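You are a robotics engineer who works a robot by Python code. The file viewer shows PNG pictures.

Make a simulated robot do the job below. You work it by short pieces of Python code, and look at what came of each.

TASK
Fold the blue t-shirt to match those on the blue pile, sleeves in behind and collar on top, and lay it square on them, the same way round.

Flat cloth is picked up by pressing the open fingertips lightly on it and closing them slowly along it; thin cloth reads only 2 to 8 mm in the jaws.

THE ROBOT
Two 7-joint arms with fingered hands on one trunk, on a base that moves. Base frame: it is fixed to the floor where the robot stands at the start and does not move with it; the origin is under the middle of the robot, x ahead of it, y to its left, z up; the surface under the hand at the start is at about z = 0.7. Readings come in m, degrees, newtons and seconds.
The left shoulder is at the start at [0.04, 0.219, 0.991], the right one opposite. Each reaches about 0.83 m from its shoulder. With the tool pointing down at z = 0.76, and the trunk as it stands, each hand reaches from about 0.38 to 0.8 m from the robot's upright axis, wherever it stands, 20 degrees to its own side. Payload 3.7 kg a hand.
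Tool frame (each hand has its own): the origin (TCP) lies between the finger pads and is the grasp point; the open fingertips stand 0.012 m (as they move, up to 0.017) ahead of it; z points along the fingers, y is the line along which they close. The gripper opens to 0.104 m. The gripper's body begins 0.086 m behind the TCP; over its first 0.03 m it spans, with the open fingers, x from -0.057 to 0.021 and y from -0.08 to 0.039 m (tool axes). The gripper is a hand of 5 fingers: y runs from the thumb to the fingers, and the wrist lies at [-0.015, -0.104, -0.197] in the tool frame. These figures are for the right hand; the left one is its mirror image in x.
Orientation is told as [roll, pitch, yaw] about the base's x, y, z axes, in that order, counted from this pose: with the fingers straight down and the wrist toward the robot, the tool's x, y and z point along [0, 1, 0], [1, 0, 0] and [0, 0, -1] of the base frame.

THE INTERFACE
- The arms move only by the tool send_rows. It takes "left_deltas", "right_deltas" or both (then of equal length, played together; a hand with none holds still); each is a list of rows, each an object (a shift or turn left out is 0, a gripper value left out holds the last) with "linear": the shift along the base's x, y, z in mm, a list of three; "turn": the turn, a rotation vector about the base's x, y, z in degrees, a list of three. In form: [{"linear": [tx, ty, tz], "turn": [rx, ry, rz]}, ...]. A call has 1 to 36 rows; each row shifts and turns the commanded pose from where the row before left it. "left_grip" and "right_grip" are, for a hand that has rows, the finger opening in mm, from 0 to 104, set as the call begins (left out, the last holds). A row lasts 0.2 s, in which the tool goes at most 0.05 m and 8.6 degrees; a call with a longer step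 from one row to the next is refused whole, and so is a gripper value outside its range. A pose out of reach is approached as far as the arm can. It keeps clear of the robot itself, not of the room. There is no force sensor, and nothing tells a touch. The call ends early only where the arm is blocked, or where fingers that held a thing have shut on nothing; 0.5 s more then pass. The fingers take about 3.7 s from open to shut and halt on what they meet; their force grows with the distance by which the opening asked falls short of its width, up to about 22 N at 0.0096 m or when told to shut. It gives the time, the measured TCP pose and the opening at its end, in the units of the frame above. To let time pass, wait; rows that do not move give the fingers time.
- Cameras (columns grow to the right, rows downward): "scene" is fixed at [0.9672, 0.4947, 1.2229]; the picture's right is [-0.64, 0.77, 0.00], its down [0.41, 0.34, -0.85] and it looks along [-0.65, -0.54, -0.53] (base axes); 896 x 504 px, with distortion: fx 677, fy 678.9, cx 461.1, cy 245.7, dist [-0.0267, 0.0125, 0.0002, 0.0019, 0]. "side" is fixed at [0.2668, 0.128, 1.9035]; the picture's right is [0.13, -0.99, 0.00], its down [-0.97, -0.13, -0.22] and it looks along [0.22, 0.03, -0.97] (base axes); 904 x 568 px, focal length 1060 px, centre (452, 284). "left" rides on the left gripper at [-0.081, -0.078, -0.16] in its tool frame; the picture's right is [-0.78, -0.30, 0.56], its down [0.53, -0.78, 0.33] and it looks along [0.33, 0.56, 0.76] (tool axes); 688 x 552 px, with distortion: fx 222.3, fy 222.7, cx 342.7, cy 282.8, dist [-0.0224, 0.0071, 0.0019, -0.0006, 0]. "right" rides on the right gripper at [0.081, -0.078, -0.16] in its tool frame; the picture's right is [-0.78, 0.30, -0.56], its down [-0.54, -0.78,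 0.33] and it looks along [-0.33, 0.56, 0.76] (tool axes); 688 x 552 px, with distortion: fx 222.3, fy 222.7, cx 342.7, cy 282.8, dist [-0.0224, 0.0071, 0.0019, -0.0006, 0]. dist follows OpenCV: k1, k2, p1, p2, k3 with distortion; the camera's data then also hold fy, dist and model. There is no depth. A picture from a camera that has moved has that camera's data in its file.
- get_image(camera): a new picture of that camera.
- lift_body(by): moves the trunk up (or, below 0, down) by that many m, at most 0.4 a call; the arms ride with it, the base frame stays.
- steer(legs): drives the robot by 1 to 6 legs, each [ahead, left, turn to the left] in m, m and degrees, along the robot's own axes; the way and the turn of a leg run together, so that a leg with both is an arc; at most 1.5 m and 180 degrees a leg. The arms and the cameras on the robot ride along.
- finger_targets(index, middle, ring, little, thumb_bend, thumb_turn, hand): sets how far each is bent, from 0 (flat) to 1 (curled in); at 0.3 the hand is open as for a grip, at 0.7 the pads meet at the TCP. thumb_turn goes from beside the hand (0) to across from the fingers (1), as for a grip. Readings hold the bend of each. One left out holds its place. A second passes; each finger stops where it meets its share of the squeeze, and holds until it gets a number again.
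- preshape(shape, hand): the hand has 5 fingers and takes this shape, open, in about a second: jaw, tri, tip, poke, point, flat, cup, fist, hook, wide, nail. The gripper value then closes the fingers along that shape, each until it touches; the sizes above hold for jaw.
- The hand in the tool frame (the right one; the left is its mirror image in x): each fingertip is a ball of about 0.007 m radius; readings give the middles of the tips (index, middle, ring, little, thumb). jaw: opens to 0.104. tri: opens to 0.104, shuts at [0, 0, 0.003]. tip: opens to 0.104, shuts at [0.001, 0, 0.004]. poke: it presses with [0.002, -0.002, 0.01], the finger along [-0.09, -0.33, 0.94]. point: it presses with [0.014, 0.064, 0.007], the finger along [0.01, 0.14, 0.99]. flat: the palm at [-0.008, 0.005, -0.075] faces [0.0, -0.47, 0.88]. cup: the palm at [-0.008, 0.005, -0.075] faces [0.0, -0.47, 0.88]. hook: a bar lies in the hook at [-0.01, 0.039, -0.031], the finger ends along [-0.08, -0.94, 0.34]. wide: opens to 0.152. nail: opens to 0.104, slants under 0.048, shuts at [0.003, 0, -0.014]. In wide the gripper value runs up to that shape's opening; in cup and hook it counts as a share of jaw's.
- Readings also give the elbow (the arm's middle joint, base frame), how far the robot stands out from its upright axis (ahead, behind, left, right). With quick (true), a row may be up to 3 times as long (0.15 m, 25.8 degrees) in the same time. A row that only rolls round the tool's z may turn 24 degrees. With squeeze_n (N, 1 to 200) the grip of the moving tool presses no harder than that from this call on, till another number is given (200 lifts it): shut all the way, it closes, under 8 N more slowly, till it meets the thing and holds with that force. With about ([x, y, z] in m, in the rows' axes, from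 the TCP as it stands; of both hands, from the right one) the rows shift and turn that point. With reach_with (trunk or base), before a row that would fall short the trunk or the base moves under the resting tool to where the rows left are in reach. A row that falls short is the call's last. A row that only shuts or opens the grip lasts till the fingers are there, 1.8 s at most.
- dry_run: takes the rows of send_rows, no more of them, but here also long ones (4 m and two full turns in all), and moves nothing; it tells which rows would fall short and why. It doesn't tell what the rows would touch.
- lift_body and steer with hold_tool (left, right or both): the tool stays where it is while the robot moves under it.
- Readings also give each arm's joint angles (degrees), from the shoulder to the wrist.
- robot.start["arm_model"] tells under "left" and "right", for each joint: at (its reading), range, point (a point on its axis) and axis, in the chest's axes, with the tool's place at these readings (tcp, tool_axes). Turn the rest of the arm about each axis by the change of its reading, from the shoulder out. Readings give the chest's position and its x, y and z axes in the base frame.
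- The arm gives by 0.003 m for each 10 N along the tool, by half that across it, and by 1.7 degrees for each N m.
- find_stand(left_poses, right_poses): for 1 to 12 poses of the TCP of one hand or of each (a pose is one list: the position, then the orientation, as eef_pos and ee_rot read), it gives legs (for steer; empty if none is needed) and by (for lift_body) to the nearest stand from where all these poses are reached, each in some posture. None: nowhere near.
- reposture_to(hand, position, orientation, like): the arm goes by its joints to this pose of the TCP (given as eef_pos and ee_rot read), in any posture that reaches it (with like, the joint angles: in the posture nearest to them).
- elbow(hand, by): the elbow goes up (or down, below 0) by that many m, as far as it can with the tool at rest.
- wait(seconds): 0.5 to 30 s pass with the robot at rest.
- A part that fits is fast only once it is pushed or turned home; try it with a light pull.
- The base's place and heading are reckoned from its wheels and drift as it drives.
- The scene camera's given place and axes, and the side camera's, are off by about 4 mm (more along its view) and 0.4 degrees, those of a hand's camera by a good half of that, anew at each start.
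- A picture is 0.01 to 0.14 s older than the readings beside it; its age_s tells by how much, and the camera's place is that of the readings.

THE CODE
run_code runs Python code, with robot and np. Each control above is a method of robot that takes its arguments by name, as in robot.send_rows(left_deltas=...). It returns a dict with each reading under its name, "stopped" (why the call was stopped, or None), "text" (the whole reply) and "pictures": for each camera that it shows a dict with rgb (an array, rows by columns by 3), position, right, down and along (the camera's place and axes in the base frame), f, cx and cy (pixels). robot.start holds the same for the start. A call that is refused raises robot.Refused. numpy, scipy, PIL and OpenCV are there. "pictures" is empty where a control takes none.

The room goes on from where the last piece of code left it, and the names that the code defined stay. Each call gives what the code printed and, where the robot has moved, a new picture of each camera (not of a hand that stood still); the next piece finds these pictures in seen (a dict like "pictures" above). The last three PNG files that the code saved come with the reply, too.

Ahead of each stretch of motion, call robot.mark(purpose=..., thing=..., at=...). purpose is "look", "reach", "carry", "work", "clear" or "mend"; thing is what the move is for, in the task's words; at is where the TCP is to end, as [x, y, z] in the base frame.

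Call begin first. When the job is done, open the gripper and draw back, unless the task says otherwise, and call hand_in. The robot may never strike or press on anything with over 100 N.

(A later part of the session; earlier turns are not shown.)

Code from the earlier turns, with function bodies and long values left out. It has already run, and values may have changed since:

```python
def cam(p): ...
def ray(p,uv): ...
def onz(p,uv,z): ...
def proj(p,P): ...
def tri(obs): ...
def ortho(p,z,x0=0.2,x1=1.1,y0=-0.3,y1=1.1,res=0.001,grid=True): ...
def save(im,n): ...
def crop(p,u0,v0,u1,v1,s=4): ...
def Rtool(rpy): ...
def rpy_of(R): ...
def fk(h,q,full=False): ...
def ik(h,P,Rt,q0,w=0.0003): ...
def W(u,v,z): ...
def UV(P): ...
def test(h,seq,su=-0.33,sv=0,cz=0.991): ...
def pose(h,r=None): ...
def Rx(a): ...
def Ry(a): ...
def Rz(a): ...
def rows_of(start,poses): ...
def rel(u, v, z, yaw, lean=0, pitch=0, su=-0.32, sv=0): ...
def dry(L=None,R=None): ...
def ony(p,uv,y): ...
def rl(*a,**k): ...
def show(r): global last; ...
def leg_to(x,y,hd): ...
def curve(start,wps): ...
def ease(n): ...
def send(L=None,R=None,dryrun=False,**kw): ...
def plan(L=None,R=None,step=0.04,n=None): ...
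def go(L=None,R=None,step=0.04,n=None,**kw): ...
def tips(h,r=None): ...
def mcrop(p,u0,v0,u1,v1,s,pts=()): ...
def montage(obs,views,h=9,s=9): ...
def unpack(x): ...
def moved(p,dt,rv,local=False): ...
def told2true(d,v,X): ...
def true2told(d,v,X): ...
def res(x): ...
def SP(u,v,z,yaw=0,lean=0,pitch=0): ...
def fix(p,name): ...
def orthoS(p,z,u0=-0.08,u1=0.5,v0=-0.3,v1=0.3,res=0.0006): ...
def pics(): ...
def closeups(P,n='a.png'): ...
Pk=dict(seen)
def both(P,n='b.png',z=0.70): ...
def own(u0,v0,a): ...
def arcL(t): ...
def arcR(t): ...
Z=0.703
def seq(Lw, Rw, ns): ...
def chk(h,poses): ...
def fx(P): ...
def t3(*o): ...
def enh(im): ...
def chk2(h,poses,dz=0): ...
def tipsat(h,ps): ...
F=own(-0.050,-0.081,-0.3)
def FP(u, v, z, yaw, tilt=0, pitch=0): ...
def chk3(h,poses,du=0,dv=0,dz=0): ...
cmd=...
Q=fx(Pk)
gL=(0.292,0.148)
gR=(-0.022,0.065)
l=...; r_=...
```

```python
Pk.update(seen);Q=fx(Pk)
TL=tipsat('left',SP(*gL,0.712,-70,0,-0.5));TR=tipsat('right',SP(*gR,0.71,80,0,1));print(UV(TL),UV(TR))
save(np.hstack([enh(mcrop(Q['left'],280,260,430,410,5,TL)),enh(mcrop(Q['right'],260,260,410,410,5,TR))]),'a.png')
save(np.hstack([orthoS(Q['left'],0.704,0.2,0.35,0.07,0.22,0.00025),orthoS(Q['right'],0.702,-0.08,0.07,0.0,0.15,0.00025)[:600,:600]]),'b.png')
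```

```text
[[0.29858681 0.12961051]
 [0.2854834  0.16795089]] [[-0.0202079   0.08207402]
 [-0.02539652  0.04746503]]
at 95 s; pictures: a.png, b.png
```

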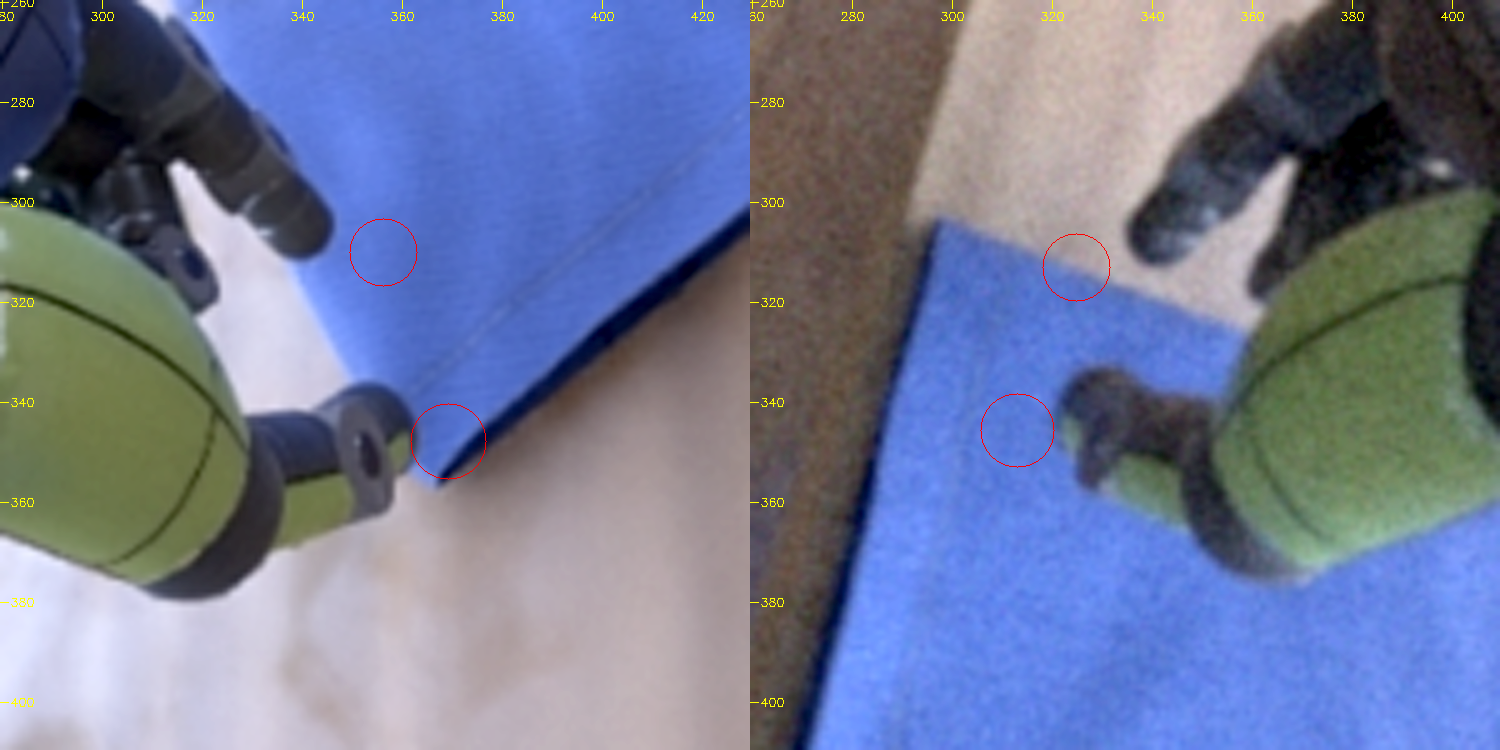

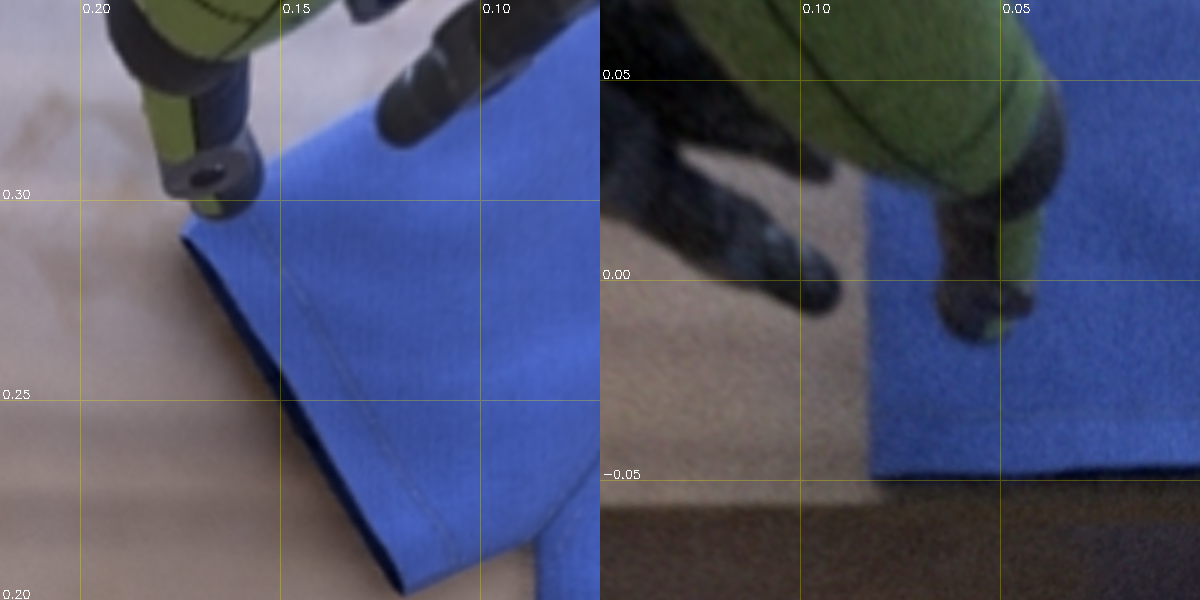

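```python
gL=(0.291,0.144);gR=(-0.022,0.062)
r=go([SP(*gL,0.710,-70,0,-0.5)],[SP(*gR,0.7085,80,0,1)],n=4)
```

```text
stopped None
time 96.5
left_eef_pos [0.6822, 0.3192, 0.7105]
left_ee_rot [0.1, -0.4, -80.2]
left_width 0.0274
right_eef_pos [0.36, 0.2939, 0.7113]
right_ee_rot [0.3, 0.9, 70.1]
right_width 0.0227
robot x, y, heading [0.0527, 0.179, -8.8]
chest position [0.053, 0.1837, 0.9895]
left uvz [0.2905 0.144 ] 0.7105 err [-0.5  0.1  0.5] tips [-0.0001, 0.0195, 0.0039] [0.0007, -0.021, 0.0026] [0.59, 0.93, 0.95, 0.97, 0.59, 1.0]
right uvz [-0.0223  0.0626] 0.7113 err [-0.2  0.6  2.8] tips [0.0003, 0.017, 0.0037] [-0.0002, -0.0191, 0.0033] [0.62, 0.93, 0.95, 0.96, 0.61, 1.0]
["left joints allow a turn about the tool's z of: [30.0, -40.0]", "right joints allow a turn about the tool's z of: [100.0, -10.0]"]
at 97 s; pictures: scene, right, left, side
```

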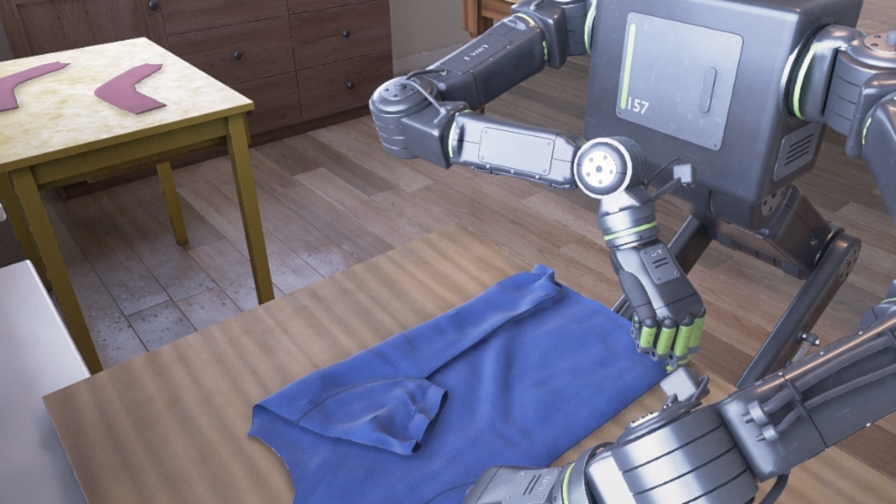

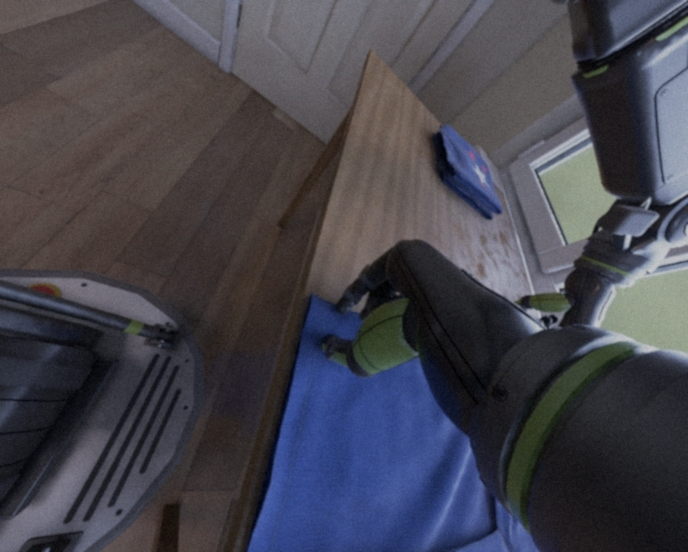

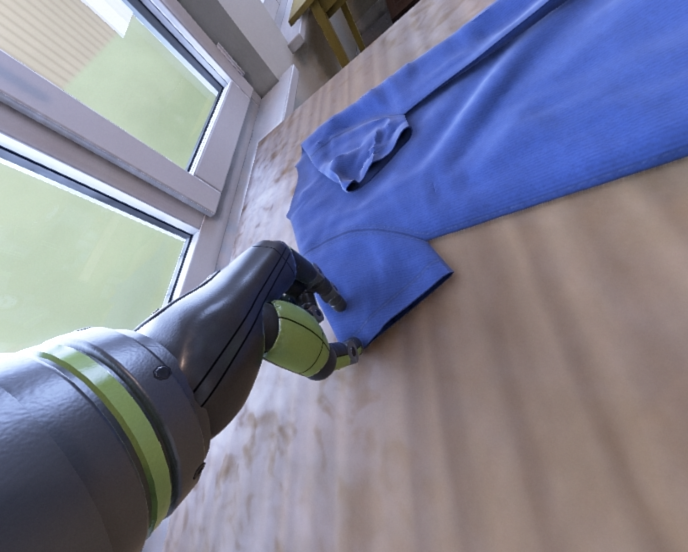

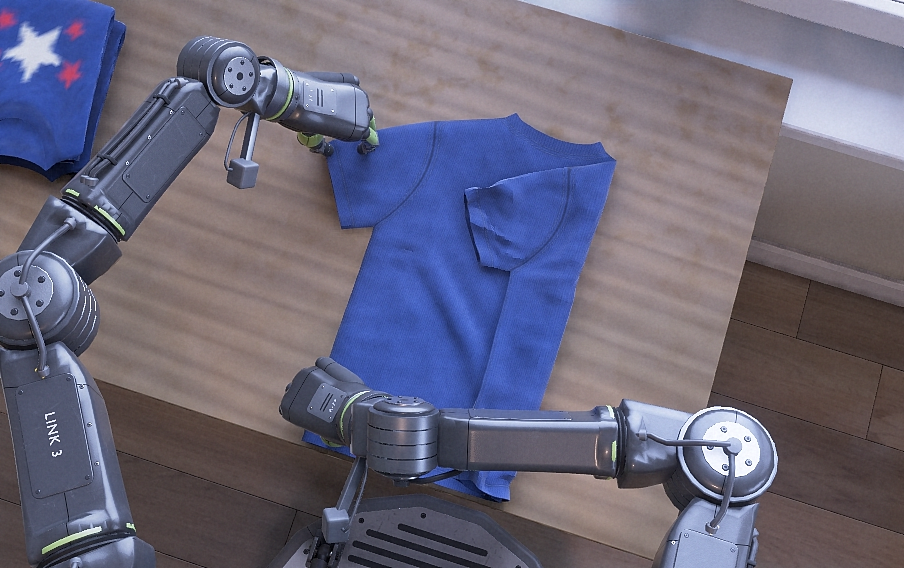

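```python
zl=0.7075
r=send([SP(*gL,zl,-70,0,-0.5)],[SP(*gR,0.709,80,0,1)])
if r['left_eef_pos'][2]-zl<0.0015:
    zl-=0.002;r=send([SP(*gL,zl,-70,0,-0.5)],None)
r=send([cmd['left'],SP(*gL,0.714,-70,0,-0.5),SP(0.291,0.142,0.724,-70,0,-0.5)],[cmd['right'],SP(*gR,0.714,80,0,1),SP(-0.022,0.060,0.723,80,0,1)],left_grip=0,right_grip=0,squeeze_n=10)
```

```text
stopped None
time 97.3
left_eef_pos [0.6823, 0.3191, 0.7101]
left_ee_rot [0.1, -0.4, -80.1]
left_width 0.0275
right_eef_pos [0.3594, 0.2938, 0.7118]
right_ee_rot [0.3, 0.9, 70.1]
right_width 0.017
robot x, y, heading [0.0527, 0.179, -8.8]
chest position [0.0522, 0.1837, 0.9897]
left uvz [0.2906 0.1439] 0.7101 err [-0.4 -0.   2.6] tips [-0.0001, 0.0195, 0.0039] [0.0007, -0.021, 0.0026] [0.59, 0.93, 0.95, 0.97, 0.59, 1.0]
right uvz [-0.0228  0.0624] 0.7118 err [-0.8  0.5  2.8] tips [0.0003, 0.017, 0.0037] [0.0001, -0.0169, 0.0036] [0.61, 0.93, 0.95, 0.96, 0.63, 1.0]
["left joints allow a turn about the tool's z of: [20.0, -40.0]", "right joints allow a turn about the tool's z of: [100.0, -10.0]"]
stopped None
time 100.0
left_eef_pos [0.6822, 0.3177, 0.7231]
left_ee_rot [-0.1, -0.4, -80.1]
left_width 0.0
right_eef_pos [0.36, 0.291, 0.7233]
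right_ee_rot [0.3, 1.0, 70.1]
right_width 0.0
robot x, y, heading [0.0527, 0.179, -8.8]
chest position [0.0536, 0.184, 0.9912]
left uvz [0.2908 0.1425] 0.7231 err [-0.1  0.5 -0.9] tips [-0.0021, 0.0062, 0.0053] [-0.0011, -0.0105, 0.0029] [0.68, 1.0, 1.0, 1.0, 0.7, 1.0]
right uvz [-0.0218  0.0597] 0.7233 err [ 0.2 -0.3  0.3] tips [0.0022, 0.0045, 0.0037] [-0.0031, -0.0063, 0.002] [0.68, 1.0, 1.0, 1.0, 0.7, 1.0]
["left joints allow a turn about the tool's z of: [30.0, -190.0]", "right joints allow a turn about the tool's z of: [100.0, -10.0]"]
at 100 s; pictures: scene, right, left, side
```

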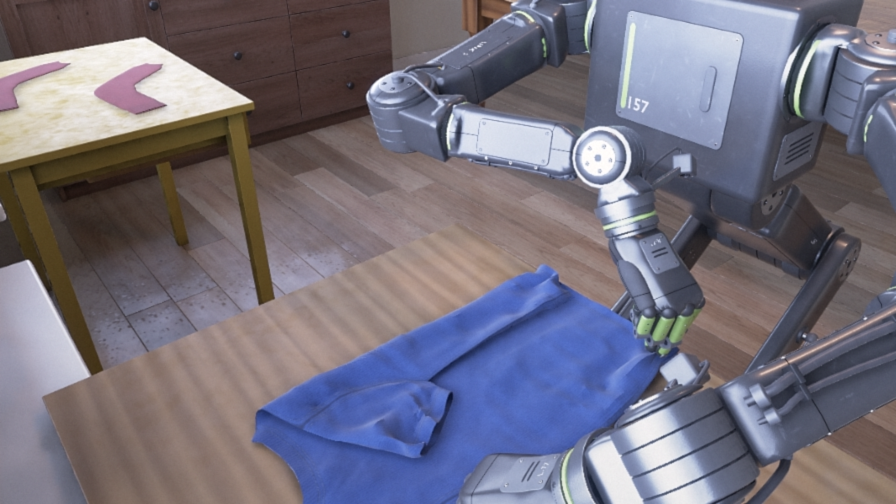

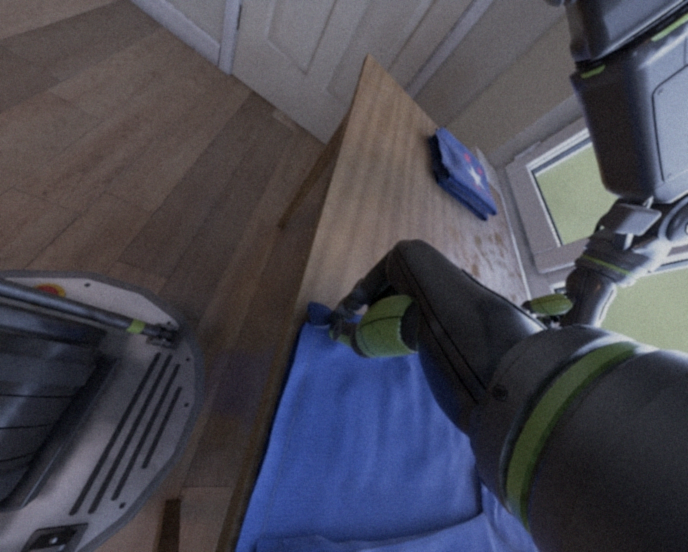

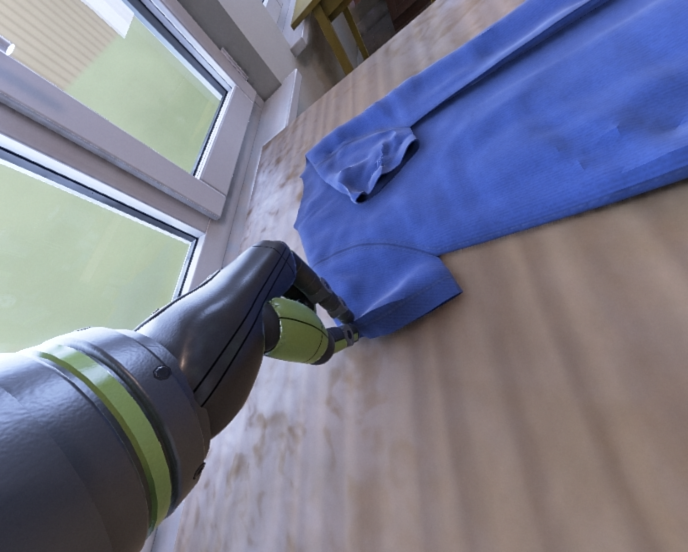

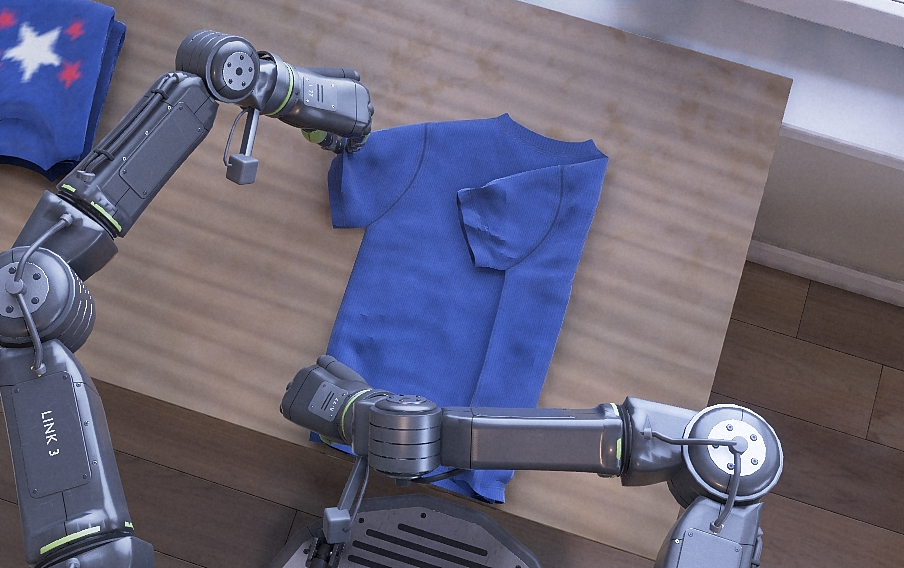

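```python
Pk.update(seen);Q=fx(Pk);both(Pk)
save(np.hstack([enh(mcrop(Q['left'],280,260,430,410,5)),enh(mcrop(Q['right'],260,260,410,410,5))]),'a.png')
```

```text
at 100 s; pictures: b.png, a.png
```

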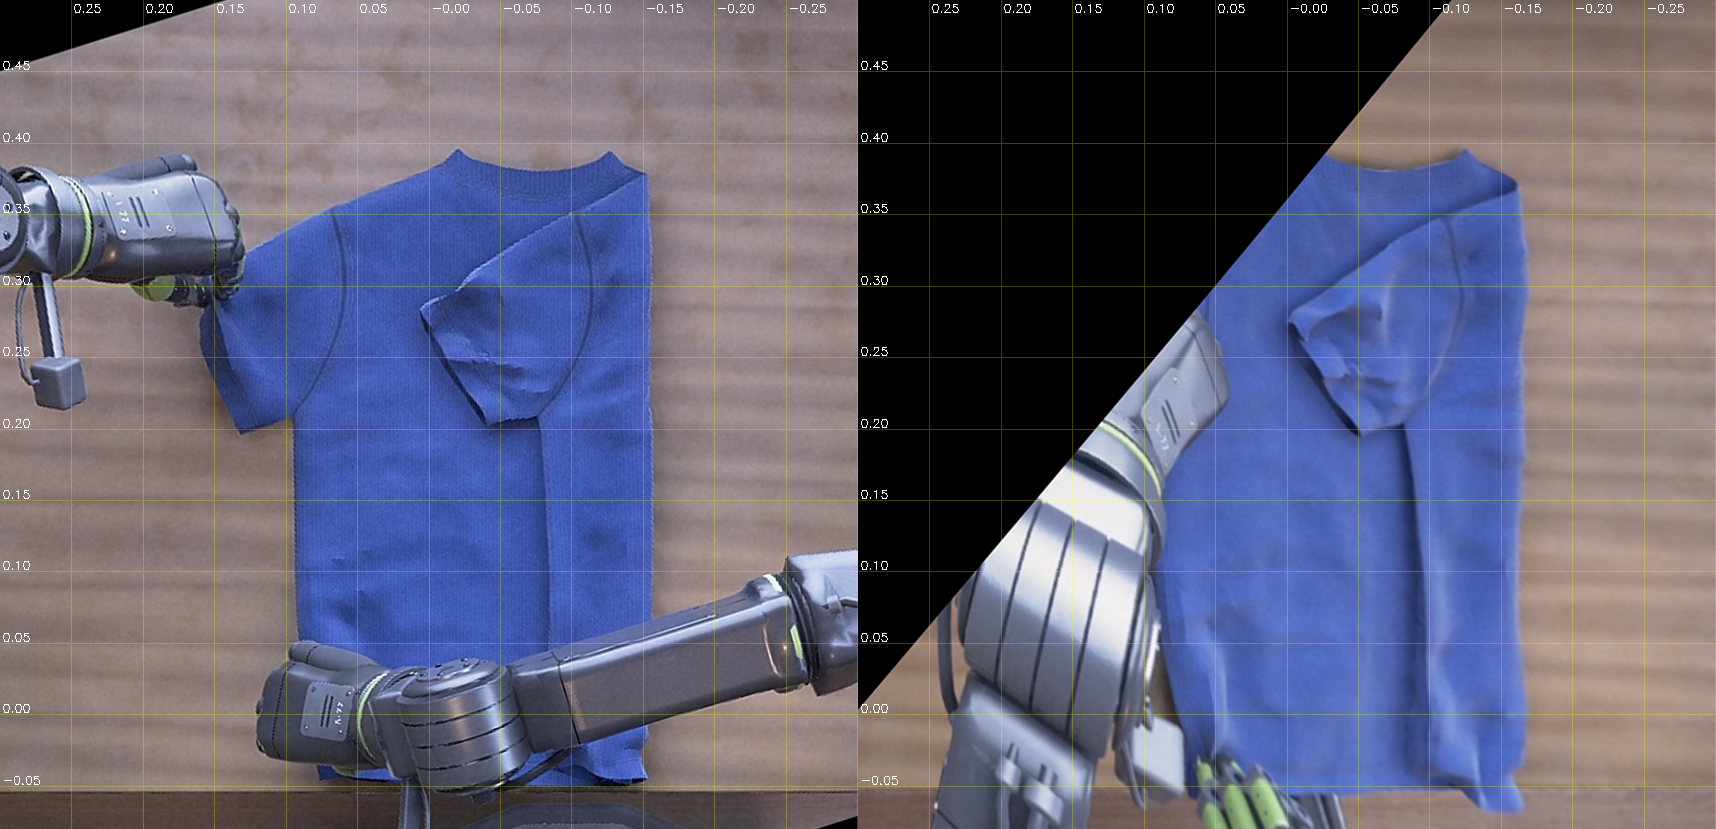

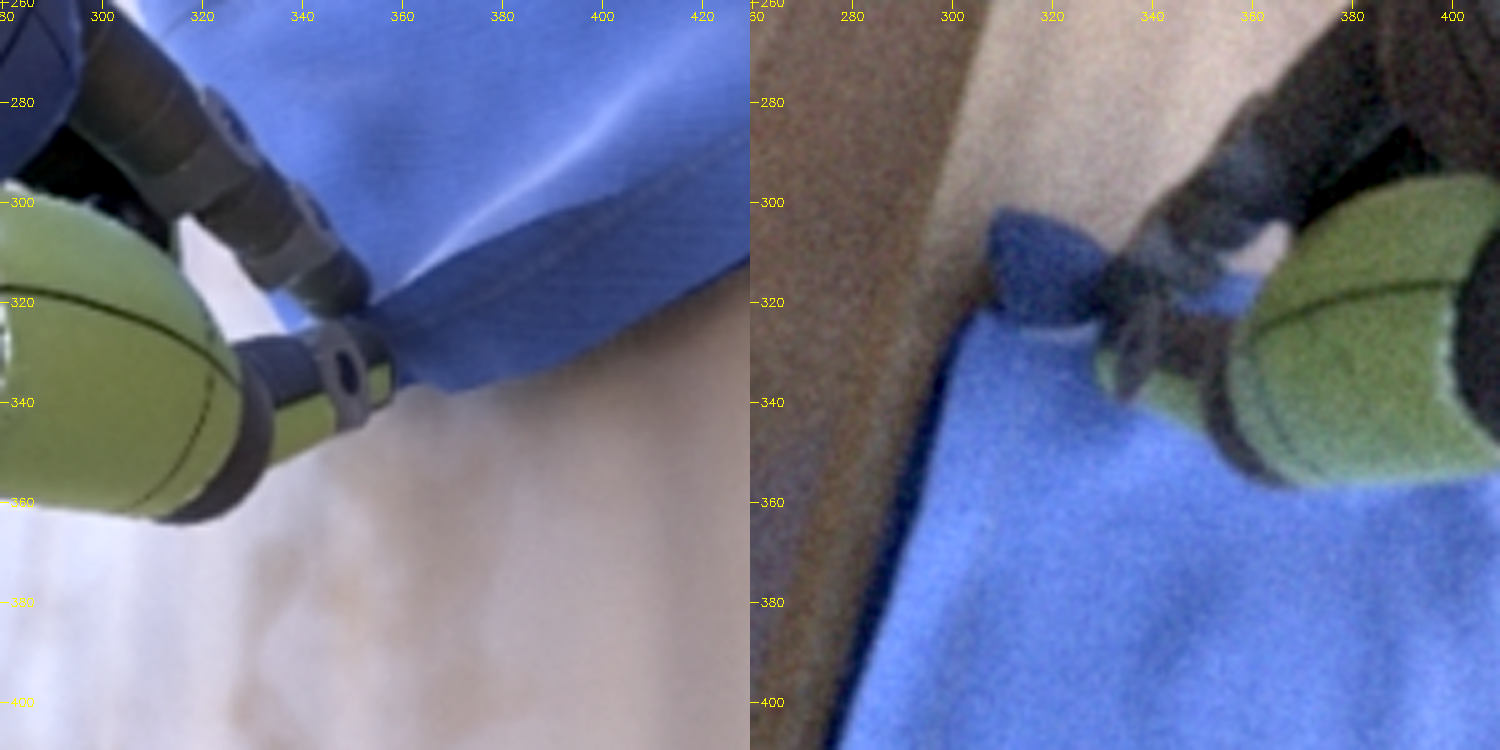

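```python
F=own(-0.052,-0.073,0)
Lw=[FP(0.343,0.160,Z+0.070,-70,0),FP(0.343,0.10,Z+0.106,-73,10),FP(0.343,0.042,Z+0.090,-77,24),FP(0.343,0.002,Z+0.055,-80,35)]
Rw=[FP(0.030,0.120,Z+0.034,80,4),FP(0.030,0.098,Z+0.044,80,14),FP(0.030,0.076,Z+0.040,80,26),FP(0.030,0.060,Z+0.033,80,35)]
l,r_=seq(Lw,Rw,[5,5,5,5])
robot.mark(purpose='work',thing='fold the left side of the blue t-shirt in',at=[float(x) for x in F(0.343,-0.02,Z+0.04)[0]])
if send(l+[FP(0.343,-0.02,Z+0.04,-80,35)],r_+[FP(0.03,0.05,Z+0.03,80,35)],dryrun=True): r=send(l,r_)
```

```text
dry ok
stopped None
time 105.7
left_eef_pos [0.6449, 0.1072, 0.7576]
left_ee_rot [7.0, 34.4, -88.0]
left_width 0.0
right_eef_pos [0.3468, 0.2197, 0.7354]
right_ee_rot [6.9, -34.5, 67.6]
right_width 0.0
robot x, y, heading [0.0527, 0.179, -8.8]
chest position [0.0534, 0.1818, 0.9895]
left uvz [ 0.291  -0.0713] 0.7576 err [-0.1 -0.3 -0.4] tips [-0.0021, 0.0062, 0.0053] [-0.0009, -0.0091, 0.0039] [0.67, 1.0, 1.0, 1.0, 0.7, 1.0]
right uvz [-0.0222 -0.0128] 0.7354 err [-0.2  0.2 -0.6] tips [0.0022, 0.0045, 0.0037] [-0.0036, -0.0044, 0.0031] [0.69, 1.0, 1.0, 1.0, 0.7, 1.0]
["left joints allow a turn about the tool's z of: [0.0, -120.0]", "right joints allow a turn about the tool's z of: [40.0, -90.0]"]
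at 106 s; pictures: scene, right, left, side
```

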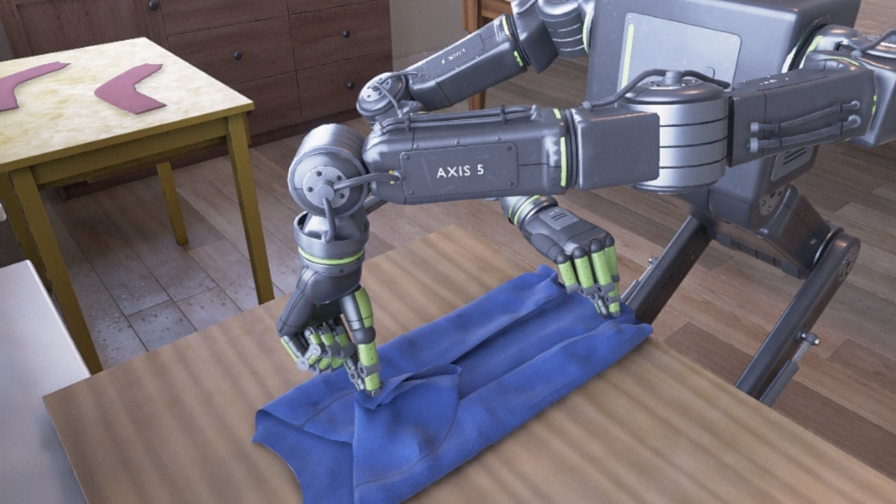

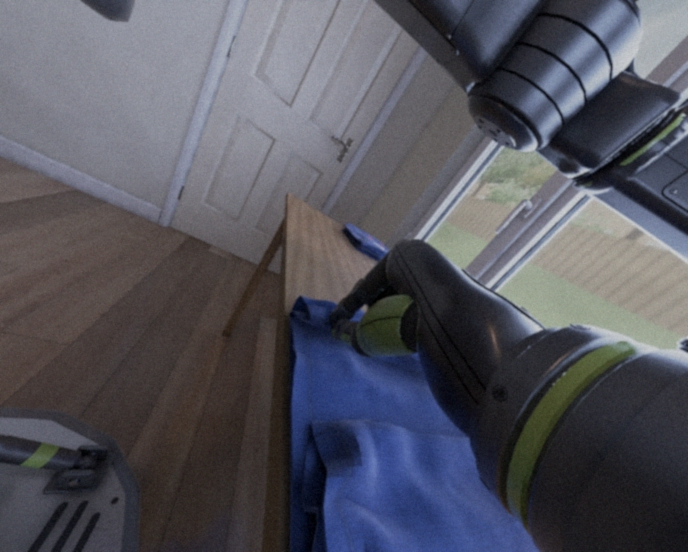

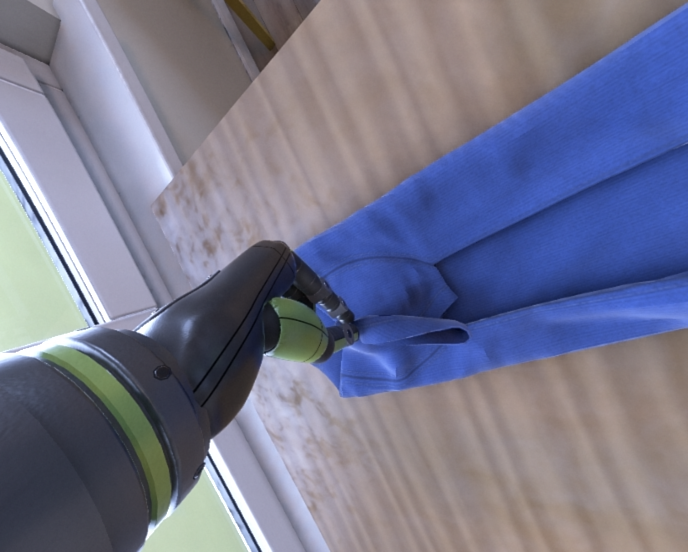

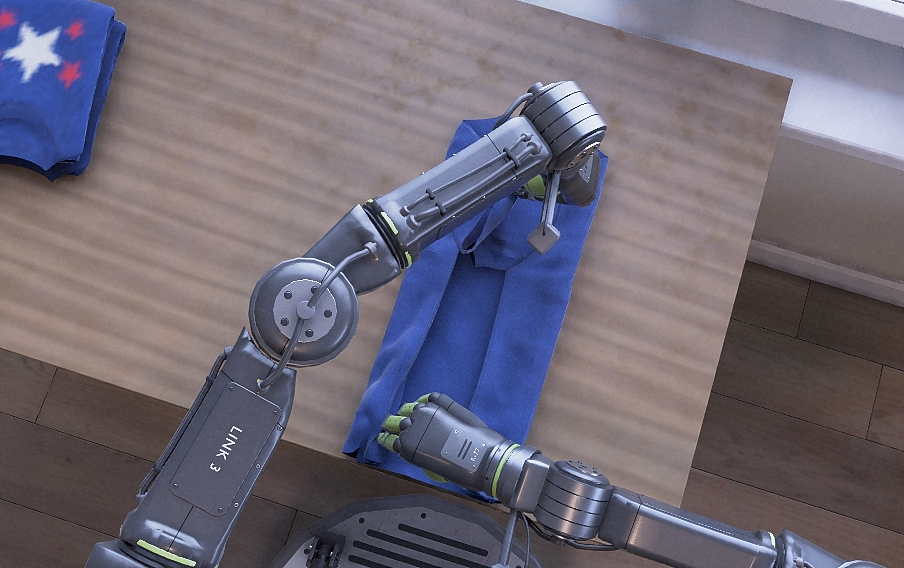

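```python
Pk.update(seen);Q=fx(Pk);both(Pk)
save(np.hstack([enh(mcrop(Q['left'],260,230,460,430,4)),enh(mcrop(Q['right'],240,230,440,430,4))]),'a.png')
```

```text
at 106 s; pictures: b.png, a.png
```

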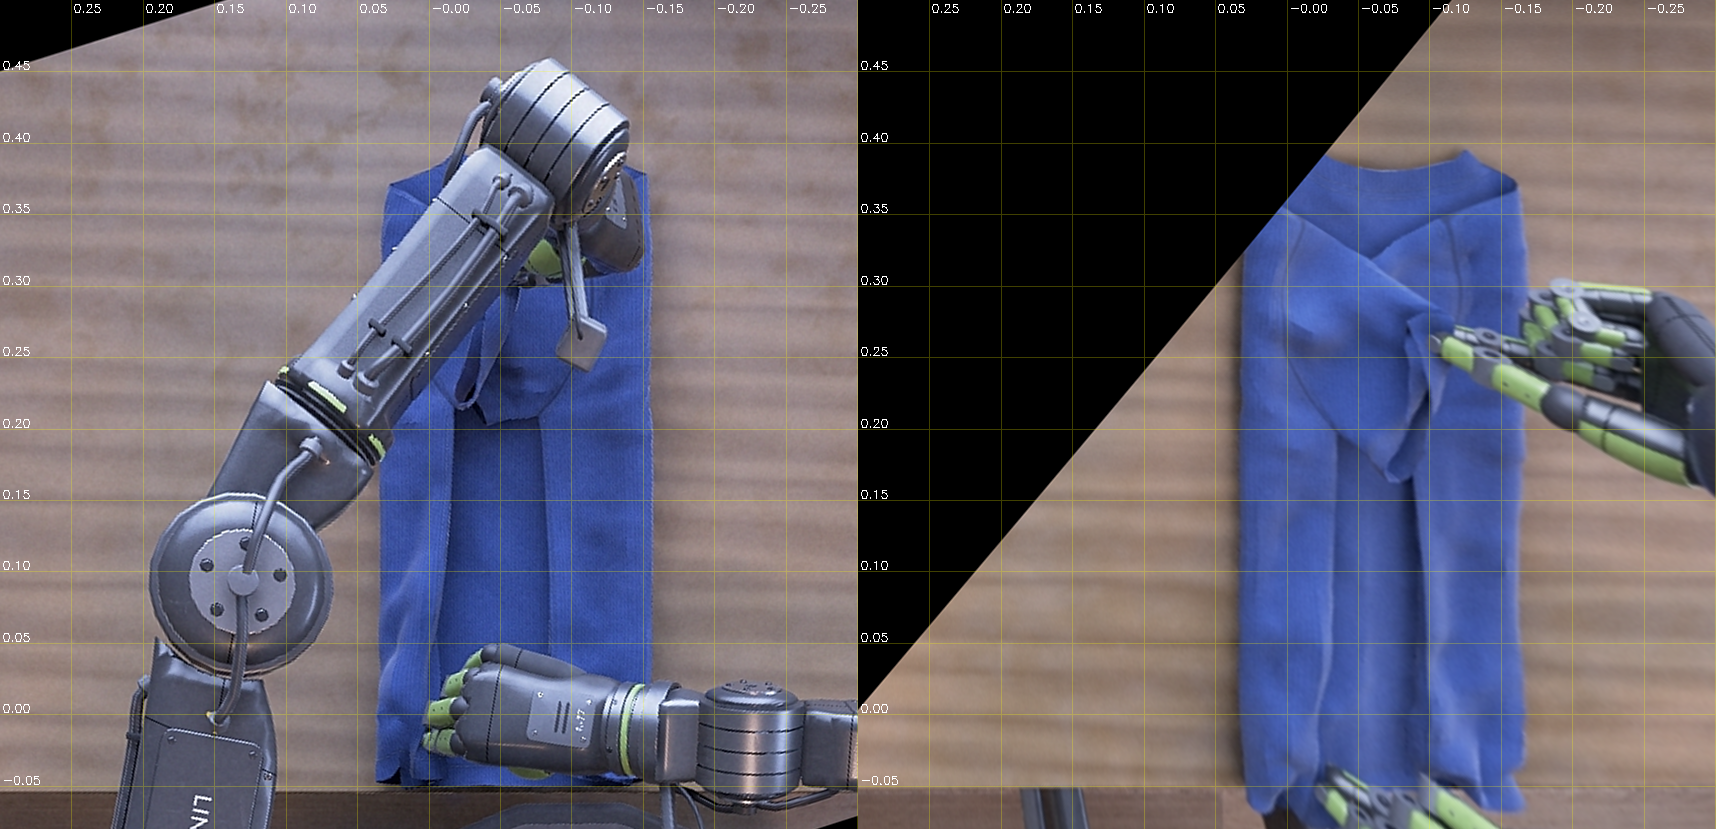

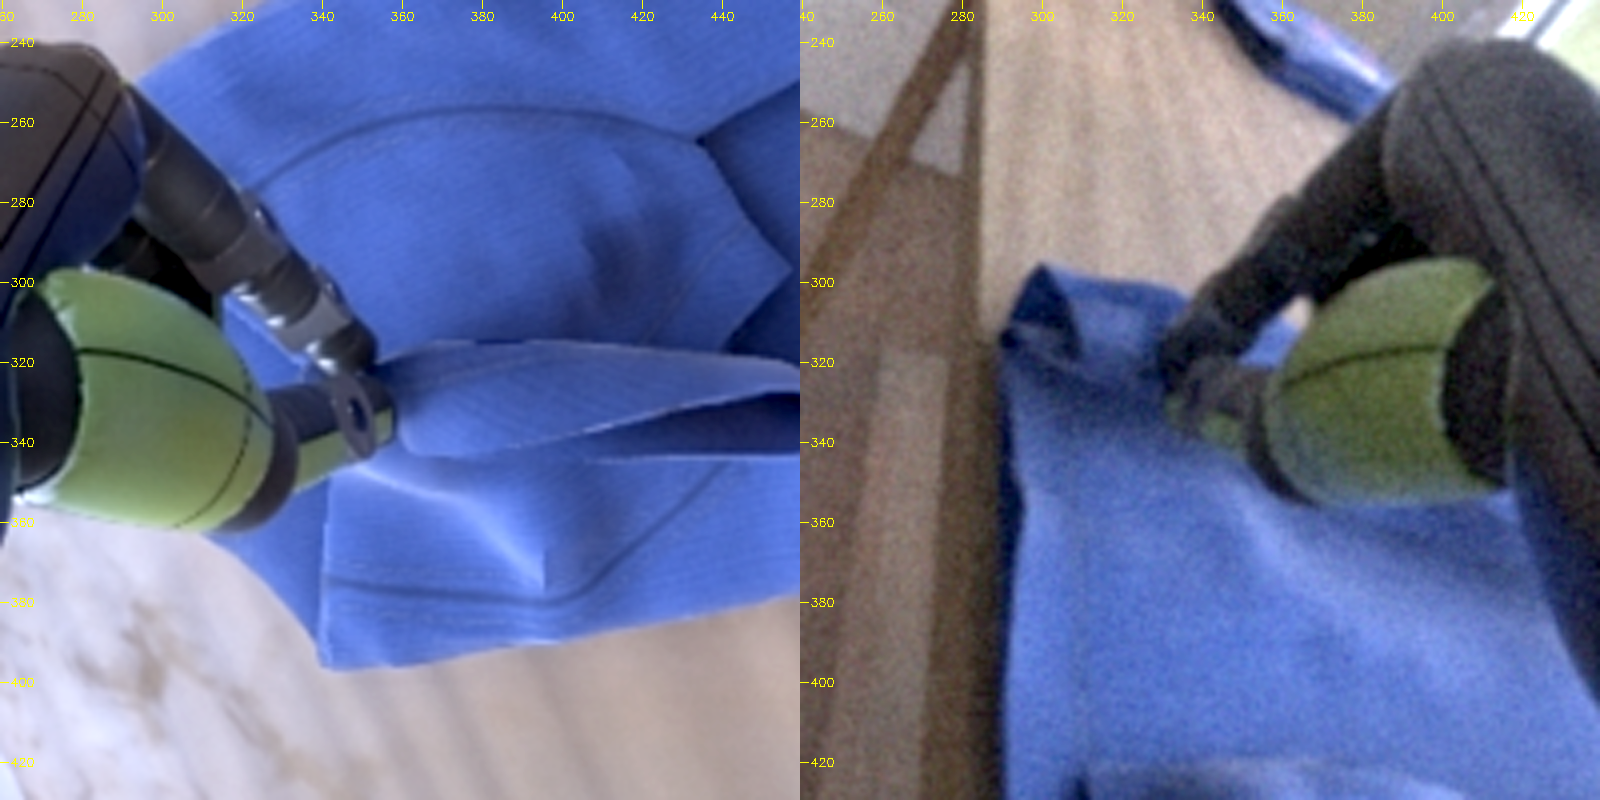

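```python
l,r_=seq([FP(0.344,-0.026,Z+0.040,-80,35)],[FP(0.029,0.031,Z+0.028,80,36)],[4])
if send(l,r_,dryrun=True): r=send(l,r_)
```

```text
dry ok
stopped None
time 107.6
left_eef_pos [0.6412, 0.0803, 0.7426]
left_ee_rot [7.1, 34.3, -88.0]
left_width 0.0
right_eef_pos [0.3405, 0.1908, 0.7305]
right_ee_rot [7.1, -35.2, 67.4]
right_width 0.0
robot x, y, heading [0.0527, 0.179, -8.8]
chest position [0.0531, 0.1812, 0.99]
left uvz [ 0.292  -0.0984] 0.7426 err [ 0.1  0.6 -0.4] tips [-0.0021, 0.0062, 0.0053] [-0.0009, -0.0091, 0.0039] [0.67, 1.0, 1.0, 1.0, 0.7, 1.0]
right uvz [-0.0234 -0.0424] 0.7305 err [-0.4 -0.3 -0.5] tips [0.0022, 0.0045, 0.0037] [-0.0036, -0.0044, 0.0031] [0.69, 1.0, 1.0, 1.0, 0.7, 1.0]
["left joints allow a turn about the tool's z of: [0.0, -100.0]", "right joints allow a turn about the tool's z of: [50.0, -80.0]"]
at 108 s; pictures: scene, right, left, side
```

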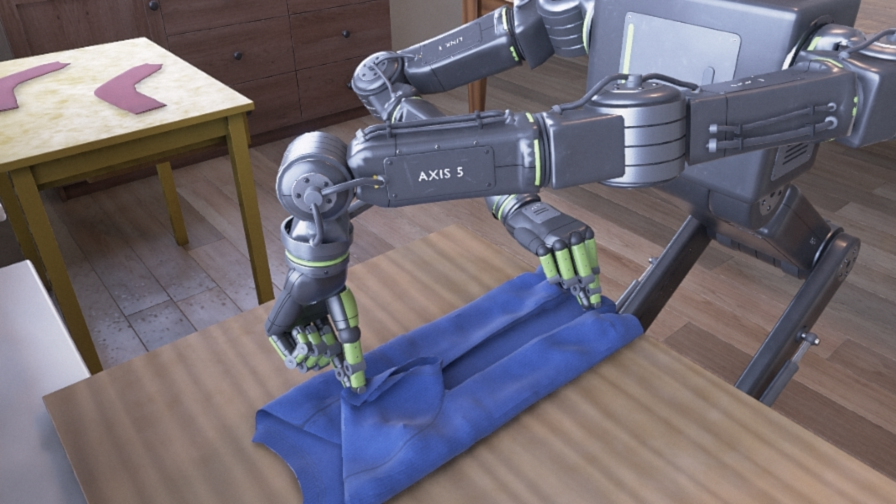

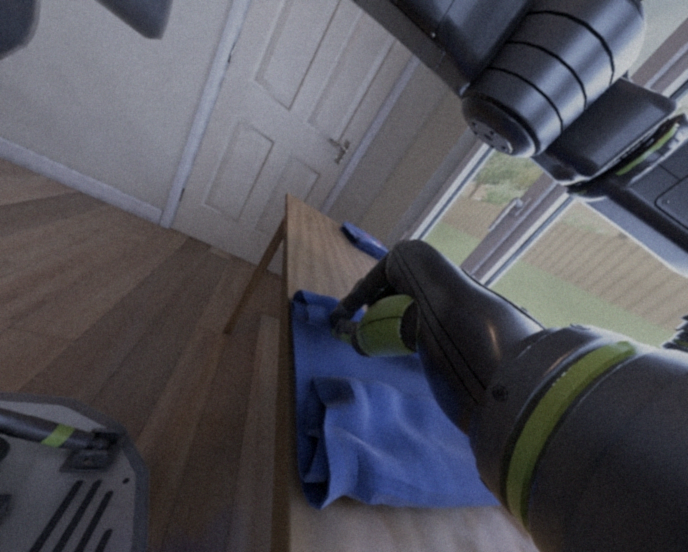

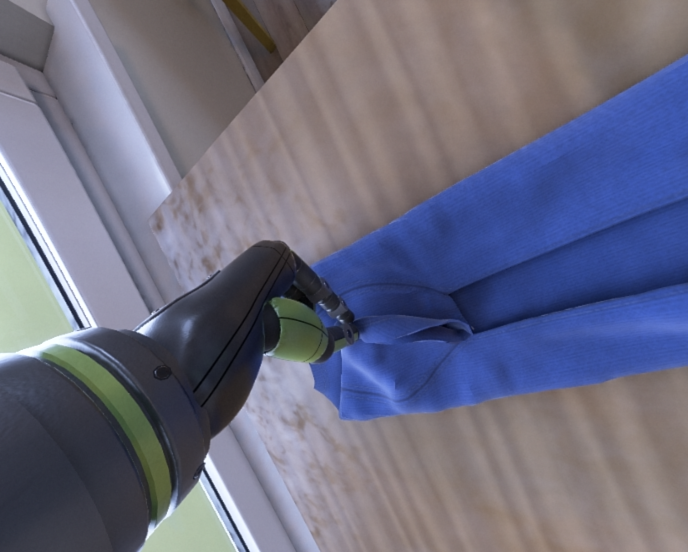

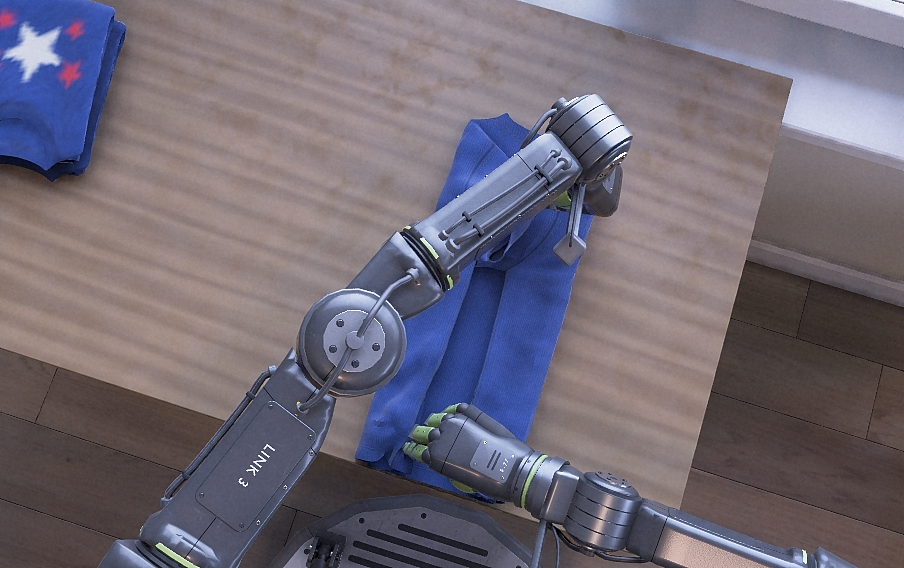

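```python
Pk.update(seen);Q=fx(Pk);both(Pk,z=0.706)
save(np.hstack([enh(mcrop(Q['left'],260,230,500,430,4)),enh(mcrop(Q['right'],240,230,440,430,4))]),'a.png')
```

```text
at 108 s; pictures: b.png, a.png
```

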